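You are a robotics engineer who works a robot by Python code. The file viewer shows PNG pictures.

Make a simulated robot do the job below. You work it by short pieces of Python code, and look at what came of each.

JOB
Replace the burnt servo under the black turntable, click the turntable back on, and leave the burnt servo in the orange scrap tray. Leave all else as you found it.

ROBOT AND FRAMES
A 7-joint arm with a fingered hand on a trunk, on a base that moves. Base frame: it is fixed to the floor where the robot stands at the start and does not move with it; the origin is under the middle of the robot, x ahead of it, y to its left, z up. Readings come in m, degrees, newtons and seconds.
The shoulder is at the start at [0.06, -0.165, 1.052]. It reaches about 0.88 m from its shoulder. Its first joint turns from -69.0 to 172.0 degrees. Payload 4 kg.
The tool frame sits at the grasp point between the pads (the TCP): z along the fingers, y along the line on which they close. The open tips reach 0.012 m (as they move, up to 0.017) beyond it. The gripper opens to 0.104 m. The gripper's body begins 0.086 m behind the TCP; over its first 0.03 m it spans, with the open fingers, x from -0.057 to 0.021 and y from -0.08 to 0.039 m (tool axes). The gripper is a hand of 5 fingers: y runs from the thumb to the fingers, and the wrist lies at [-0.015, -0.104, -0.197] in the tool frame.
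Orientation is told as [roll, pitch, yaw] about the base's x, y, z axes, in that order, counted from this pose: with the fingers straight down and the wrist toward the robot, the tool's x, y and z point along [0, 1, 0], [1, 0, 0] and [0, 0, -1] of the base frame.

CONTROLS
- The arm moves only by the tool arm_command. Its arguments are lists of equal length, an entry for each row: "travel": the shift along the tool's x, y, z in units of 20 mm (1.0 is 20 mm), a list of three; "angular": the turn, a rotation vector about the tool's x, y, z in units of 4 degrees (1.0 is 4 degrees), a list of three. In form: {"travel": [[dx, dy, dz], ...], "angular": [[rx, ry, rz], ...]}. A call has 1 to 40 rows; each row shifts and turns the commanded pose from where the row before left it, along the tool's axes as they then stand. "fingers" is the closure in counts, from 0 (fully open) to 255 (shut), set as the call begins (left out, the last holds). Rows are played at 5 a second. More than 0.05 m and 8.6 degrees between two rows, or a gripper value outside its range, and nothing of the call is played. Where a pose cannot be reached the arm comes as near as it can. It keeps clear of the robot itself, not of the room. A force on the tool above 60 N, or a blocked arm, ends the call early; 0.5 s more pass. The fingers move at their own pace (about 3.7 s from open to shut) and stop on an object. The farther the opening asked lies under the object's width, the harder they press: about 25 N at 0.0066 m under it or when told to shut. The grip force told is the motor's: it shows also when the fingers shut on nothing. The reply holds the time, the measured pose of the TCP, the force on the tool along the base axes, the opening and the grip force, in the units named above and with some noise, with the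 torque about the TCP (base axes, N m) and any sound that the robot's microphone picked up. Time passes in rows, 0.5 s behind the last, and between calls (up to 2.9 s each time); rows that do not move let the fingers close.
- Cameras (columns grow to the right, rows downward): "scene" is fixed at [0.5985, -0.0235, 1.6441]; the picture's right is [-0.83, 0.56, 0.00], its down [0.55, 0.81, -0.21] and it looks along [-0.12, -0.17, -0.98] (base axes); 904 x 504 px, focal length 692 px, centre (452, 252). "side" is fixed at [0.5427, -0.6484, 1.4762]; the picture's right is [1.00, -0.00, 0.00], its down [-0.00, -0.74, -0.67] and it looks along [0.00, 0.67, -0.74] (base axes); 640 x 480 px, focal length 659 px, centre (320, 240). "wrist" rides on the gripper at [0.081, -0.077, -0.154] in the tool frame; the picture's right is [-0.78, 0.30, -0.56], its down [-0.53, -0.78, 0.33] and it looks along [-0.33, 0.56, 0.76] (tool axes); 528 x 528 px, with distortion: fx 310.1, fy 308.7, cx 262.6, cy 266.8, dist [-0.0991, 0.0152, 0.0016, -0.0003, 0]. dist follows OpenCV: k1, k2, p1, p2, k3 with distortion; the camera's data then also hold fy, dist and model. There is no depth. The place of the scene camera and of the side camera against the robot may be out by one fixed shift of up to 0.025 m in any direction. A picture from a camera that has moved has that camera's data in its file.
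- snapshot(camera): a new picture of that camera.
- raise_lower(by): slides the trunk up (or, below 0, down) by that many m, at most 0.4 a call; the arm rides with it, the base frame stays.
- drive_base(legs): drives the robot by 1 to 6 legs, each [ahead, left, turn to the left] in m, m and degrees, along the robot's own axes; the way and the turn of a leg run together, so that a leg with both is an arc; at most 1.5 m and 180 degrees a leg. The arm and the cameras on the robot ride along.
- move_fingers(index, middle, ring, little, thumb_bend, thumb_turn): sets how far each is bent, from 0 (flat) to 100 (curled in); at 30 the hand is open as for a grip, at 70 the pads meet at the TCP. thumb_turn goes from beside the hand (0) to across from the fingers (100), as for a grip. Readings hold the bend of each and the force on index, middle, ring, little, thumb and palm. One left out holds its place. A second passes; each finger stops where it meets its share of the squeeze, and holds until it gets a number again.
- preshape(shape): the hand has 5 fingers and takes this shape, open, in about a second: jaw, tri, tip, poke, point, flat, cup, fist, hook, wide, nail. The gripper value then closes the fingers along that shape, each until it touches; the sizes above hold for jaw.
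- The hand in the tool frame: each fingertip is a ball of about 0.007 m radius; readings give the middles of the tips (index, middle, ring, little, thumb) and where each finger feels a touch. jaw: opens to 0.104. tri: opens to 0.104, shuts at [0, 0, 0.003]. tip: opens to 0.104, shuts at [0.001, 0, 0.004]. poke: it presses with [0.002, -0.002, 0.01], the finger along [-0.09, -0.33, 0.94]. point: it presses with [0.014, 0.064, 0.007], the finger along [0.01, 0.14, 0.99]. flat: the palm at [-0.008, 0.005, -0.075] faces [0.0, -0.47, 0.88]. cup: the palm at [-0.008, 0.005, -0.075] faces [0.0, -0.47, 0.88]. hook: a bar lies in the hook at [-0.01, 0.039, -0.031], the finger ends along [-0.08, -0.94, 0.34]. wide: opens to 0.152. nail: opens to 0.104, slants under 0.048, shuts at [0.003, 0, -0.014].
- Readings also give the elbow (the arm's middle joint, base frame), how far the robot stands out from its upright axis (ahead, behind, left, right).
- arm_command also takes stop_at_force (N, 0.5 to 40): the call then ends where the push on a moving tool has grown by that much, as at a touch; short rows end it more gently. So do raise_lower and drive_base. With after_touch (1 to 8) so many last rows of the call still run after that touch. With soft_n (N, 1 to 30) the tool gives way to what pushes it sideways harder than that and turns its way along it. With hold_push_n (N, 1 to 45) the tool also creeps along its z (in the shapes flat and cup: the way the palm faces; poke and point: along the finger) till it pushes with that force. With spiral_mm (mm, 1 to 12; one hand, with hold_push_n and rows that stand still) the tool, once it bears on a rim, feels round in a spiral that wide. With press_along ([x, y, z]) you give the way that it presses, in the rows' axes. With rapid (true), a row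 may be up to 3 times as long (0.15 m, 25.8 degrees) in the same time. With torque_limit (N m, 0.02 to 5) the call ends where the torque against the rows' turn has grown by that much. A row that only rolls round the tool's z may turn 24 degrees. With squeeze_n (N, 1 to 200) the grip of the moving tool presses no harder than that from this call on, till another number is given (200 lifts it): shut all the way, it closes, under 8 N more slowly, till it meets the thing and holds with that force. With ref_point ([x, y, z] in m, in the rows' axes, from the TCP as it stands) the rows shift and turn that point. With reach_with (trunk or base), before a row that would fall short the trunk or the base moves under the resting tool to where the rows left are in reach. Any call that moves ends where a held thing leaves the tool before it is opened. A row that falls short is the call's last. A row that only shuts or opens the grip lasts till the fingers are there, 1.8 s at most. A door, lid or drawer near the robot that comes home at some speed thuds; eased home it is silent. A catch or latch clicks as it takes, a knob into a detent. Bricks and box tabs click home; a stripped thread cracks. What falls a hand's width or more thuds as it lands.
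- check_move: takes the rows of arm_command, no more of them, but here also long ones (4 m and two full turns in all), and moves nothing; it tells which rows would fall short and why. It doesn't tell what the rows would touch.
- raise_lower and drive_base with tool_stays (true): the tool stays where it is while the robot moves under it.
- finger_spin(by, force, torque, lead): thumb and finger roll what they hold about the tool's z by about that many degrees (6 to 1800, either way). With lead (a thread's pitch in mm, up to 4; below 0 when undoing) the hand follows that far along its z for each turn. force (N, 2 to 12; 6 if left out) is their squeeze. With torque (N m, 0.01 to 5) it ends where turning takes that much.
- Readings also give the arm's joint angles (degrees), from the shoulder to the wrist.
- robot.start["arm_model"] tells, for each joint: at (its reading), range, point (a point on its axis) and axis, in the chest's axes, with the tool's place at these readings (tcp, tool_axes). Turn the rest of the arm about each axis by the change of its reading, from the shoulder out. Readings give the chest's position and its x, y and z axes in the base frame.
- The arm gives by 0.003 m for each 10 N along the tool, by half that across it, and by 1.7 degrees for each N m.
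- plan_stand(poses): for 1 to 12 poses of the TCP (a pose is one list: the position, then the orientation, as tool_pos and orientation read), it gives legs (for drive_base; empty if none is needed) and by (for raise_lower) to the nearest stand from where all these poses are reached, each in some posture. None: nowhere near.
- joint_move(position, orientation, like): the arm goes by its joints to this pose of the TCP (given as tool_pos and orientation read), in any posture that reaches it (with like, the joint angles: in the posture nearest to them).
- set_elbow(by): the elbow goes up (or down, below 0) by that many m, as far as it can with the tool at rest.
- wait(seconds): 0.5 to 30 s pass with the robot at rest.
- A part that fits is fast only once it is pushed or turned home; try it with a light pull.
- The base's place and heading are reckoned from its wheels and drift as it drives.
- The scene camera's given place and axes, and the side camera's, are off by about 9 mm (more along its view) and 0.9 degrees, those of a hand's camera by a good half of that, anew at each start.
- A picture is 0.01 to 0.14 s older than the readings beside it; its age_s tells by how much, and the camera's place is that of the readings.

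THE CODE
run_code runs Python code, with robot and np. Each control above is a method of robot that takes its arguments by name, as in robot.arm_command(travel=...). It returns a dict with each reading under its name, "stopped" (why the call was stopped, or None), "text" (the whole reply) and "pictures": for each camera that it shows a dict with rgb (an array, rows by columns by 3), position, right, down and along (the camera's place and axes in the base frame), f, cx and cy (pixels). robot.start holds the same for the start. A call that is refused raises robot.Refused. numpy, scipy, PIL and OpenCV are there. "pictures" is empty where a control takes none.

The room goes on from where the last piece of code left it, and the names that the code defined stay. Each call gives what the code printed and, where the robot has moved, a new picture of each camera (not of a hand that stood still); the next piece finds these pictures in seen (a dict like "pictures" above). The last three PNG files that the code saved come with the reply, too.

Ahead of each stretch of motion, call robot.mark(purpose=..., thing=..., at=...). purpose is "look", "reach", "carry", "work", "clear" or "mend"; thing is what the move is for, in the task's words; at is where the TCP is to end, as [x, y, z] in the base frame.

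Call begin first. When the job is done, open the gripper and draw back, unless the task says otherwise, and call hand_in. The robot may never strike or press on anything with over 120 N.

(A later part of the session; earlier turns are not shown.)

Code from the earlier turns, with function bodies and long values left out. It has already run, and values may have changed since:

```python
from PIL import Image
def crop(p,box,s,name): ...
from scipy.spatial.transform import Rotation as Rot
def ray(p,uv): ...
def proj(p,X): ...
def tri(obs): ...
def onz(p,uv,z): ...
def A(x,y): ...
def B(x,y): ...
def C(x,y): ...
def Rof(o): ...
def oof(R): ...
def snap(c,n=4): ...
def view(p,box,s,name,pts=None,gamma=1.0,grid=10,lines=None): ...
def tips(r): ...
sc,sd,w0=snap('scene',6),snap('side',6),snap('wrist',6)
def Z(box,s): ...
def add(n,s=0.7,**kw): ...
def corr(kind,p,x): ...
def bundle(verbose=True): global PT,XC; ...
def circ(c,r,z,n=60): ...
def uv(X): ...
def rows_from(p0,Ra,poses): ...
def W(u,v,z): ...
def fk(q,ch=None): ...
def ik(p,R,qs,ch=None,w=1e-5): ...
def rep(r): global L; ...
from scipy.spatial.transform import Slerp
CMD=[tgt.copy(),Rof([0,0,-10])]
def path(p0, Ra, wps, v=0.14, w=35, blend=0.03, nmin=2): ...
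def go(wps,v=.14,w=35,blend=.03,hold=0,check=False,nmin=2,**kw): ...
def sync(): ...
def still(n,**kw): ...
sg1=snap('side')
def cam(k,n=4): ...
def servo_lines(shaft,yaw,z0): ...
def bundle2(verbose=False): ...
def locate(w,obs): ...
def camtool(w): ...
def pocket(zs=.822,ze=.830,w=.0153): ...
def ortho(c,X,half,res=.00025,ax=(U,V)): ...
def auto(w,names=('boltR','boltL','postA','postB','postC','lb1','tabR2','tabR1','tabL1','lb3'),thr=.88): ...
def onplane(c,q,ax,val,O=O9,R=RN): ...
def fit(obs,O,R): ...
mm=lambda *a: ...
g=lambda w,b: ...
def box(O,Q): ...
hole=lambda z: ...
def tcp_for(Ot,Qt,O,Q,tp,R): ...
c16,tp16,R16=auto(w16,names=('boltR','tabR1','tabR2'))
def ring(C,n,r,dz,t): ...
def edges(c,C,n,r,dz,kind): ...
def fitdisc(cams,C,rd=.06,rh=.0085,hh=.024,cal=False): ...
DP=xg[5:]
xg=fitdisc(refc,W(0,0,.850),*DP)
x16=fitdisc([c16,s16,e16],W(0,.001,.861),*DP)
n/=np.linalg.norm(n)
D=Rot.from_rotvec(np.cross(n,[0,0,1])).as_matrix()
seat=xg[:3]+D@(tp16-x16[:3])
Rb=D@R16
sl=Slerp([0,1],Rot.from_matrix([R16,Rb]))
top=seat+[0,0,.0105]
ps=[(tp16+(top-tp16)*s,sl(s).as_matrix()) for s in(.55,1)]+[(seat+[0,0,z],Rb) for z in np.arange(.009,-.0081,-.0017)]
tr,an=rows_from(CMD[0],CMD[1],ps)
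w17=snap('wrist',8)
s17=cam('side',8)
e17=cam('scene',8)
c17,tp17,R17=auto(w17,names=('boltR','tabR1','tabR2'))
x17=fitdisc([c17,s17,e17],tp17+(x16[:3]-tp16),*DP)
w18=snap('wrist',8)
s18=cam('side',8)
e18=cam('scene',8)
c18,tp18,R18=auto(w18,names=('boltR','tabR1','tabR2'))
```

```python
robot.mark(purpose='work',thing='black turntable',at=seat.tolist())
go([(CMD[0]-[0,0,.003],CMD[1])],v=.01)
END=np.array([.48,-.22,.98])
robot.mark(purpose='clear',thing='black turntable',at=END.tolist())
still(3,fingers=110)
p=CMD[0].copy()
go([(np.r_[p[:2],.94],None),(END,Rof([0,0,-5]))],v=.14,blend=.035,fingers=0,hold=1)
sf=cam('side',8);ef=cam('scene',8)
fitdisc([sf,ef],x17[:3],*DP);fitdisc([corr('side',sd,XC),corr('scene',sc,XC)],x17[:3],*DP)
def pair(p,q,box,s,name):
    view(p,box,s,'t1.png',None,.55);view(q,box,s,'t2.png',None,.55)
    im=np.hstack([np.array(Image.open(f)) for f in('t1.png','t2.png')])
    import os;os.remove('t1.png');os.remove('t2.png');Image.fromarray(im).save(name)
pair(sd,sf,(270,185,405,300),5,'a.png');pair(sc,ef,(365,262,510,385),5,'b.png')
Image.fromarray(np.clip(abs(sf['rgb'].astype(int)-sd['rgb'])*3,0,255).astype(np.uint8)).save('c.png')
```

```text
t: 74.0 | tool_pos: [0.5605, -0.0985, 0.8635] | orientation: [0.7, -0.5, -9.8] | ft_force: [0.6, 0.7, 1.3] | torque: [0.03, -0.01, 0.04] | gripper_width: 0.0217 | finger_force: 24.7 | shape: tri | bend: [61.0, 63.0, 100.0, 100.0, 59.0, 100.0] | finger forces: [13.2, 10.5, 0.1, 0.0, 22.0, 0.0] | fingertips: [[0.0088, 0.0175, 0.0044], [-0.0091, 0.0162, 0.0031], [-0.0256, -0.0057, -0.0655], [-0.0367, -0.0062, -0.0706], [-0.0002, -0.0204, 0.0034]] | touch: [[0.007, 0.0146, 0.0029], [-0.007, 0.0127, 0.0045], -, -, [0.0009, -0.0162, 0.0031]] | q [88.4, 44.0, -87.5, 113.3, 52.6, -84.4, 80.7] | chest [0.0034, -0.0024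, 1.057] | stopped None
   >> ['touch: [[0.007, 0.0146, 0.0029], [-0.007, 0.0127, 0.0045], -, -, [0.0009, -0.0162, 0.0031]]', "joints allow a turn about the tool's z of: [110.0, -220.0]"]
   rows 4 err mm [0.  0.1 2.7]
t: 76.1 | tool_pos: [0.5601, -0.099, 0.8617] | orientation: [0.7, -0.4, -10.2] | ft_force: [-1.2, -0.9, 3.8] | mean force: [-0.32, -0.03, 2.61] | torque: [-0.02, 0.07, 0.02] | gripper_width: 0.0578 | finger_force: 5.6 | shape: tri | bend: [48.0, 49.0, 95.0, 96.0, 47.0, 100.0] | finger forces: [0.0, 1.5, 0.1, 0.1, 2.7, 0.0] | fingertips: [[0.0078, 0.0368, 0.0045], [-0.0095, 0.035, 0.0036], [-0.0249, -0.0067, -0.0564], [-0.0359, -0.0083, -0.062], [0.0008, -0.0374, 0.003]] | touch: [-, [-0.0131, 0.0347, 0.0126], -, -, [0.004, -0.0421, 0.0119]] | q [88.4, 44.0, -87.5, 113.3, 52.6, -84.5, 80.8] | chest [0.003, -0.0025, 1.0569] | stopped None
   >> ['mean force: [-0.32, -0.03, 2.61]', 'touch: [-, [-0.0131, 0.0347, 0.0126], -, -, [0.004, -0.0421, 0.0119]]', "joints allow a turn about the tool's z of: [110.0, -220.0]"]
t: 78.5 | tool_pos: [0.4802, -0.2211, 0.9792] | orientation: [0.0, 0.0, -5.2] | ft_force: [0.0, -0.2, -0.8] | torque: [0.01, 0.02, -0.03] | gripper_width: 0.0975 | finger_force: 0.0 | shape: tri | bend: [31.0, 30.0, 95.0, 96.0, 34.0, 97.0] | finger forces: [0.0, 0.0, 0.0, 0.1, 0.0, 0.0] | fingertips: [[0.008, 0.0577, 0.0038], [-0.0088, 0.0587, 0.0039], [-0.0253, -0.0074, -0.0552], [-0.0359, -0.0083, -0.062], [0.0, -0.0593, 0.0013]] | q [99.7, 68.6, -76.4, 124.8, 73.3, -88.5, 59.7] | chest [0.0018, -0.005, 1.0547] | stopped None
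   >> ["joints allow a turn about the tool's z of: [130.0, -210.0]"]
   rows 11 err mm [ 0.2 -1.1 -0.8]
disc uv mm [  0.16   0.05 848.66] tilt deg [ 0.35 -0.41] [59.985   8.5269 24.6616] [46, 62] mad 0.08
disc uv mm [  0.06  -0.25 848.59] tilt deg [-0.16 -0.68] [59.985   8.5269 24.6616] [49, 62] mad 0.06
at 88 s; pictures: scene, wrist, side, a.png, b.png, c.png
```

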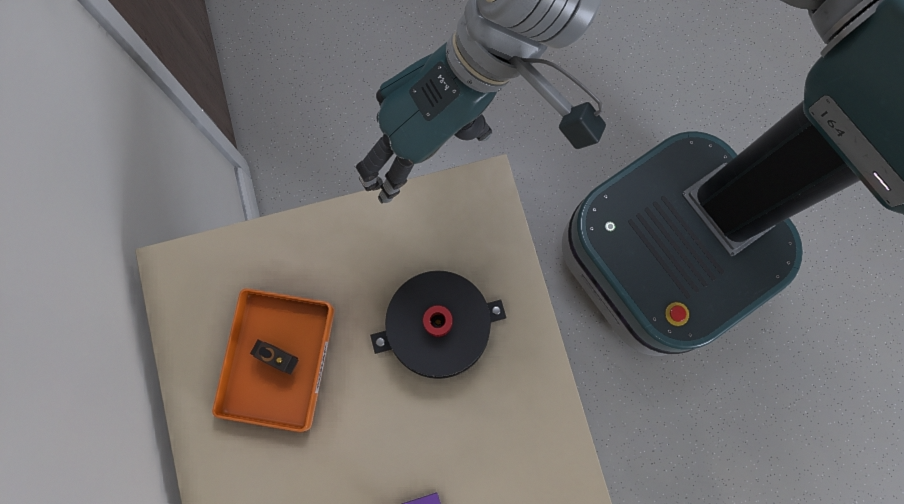

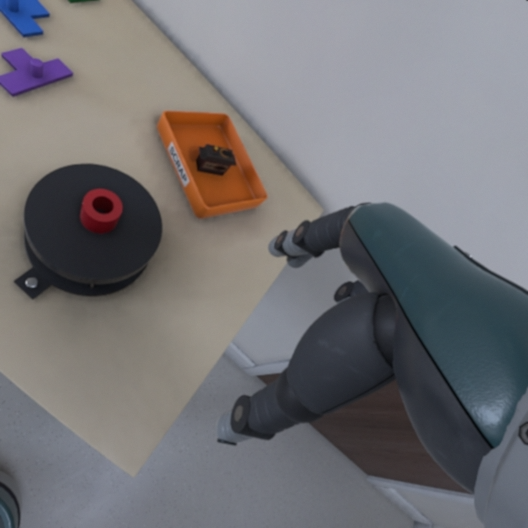

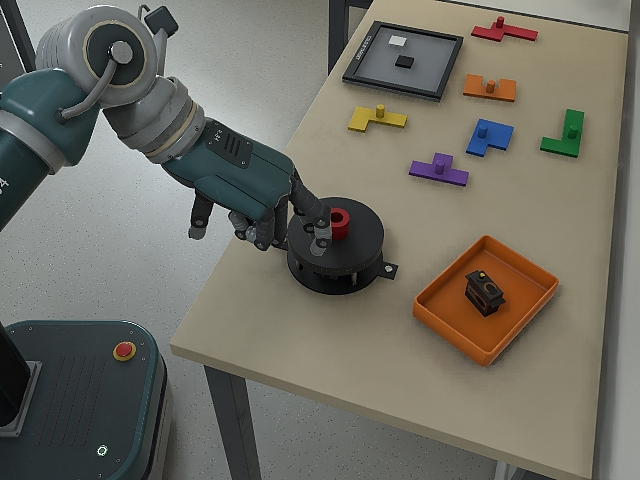

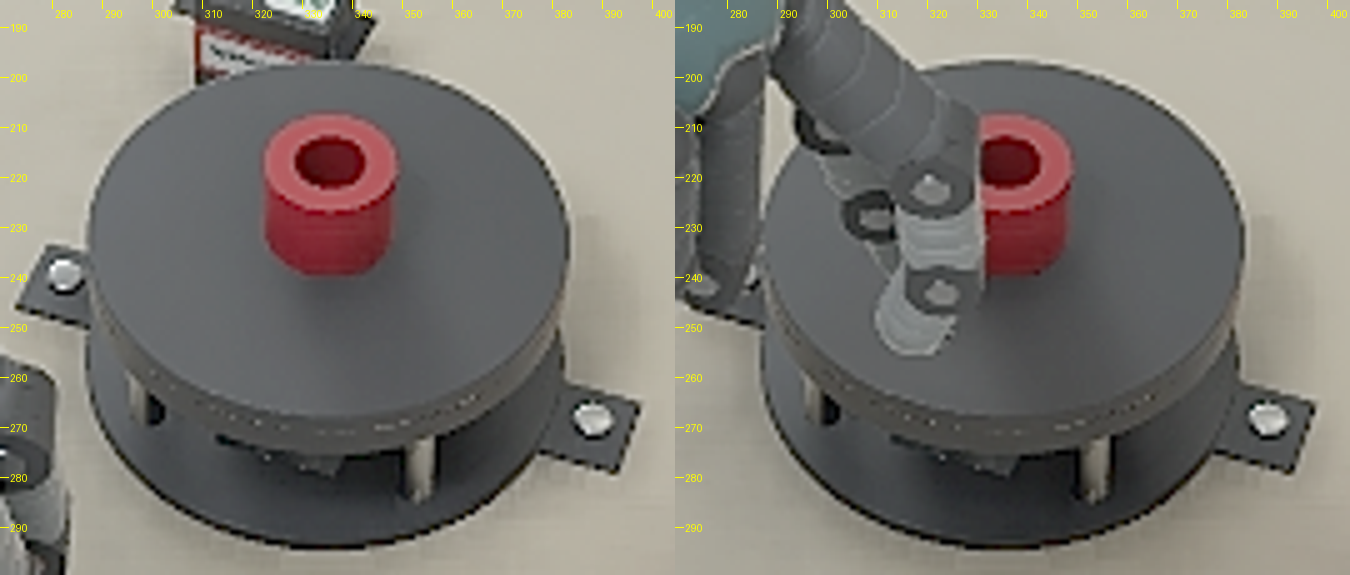

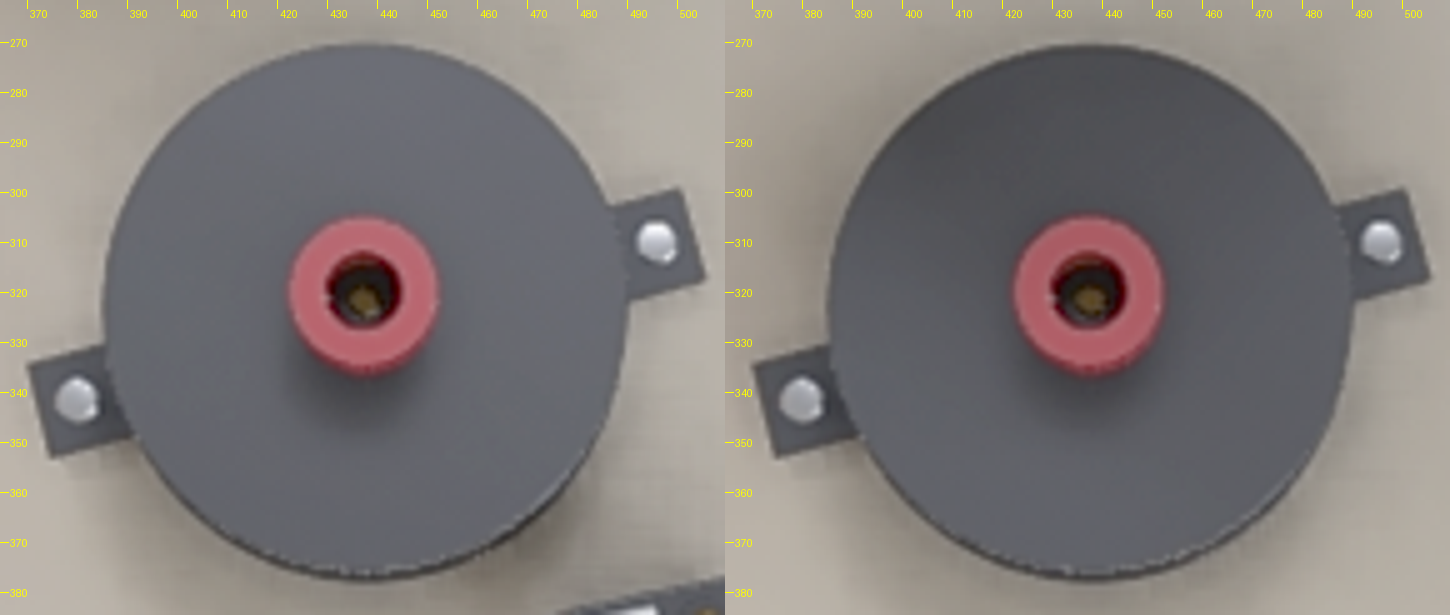

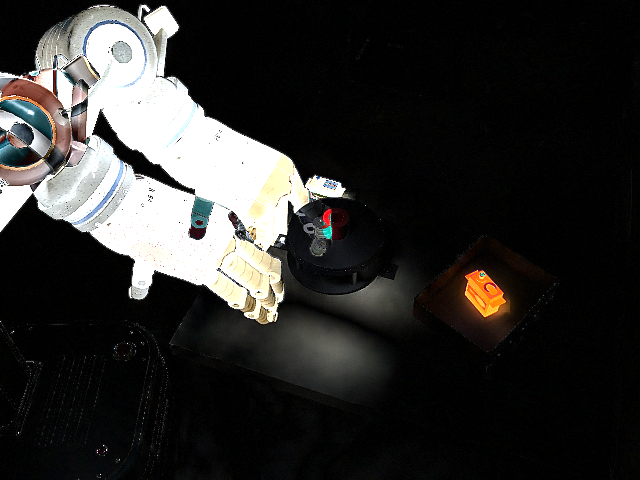

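Request:
hand_in()

```text
Handed in.
```

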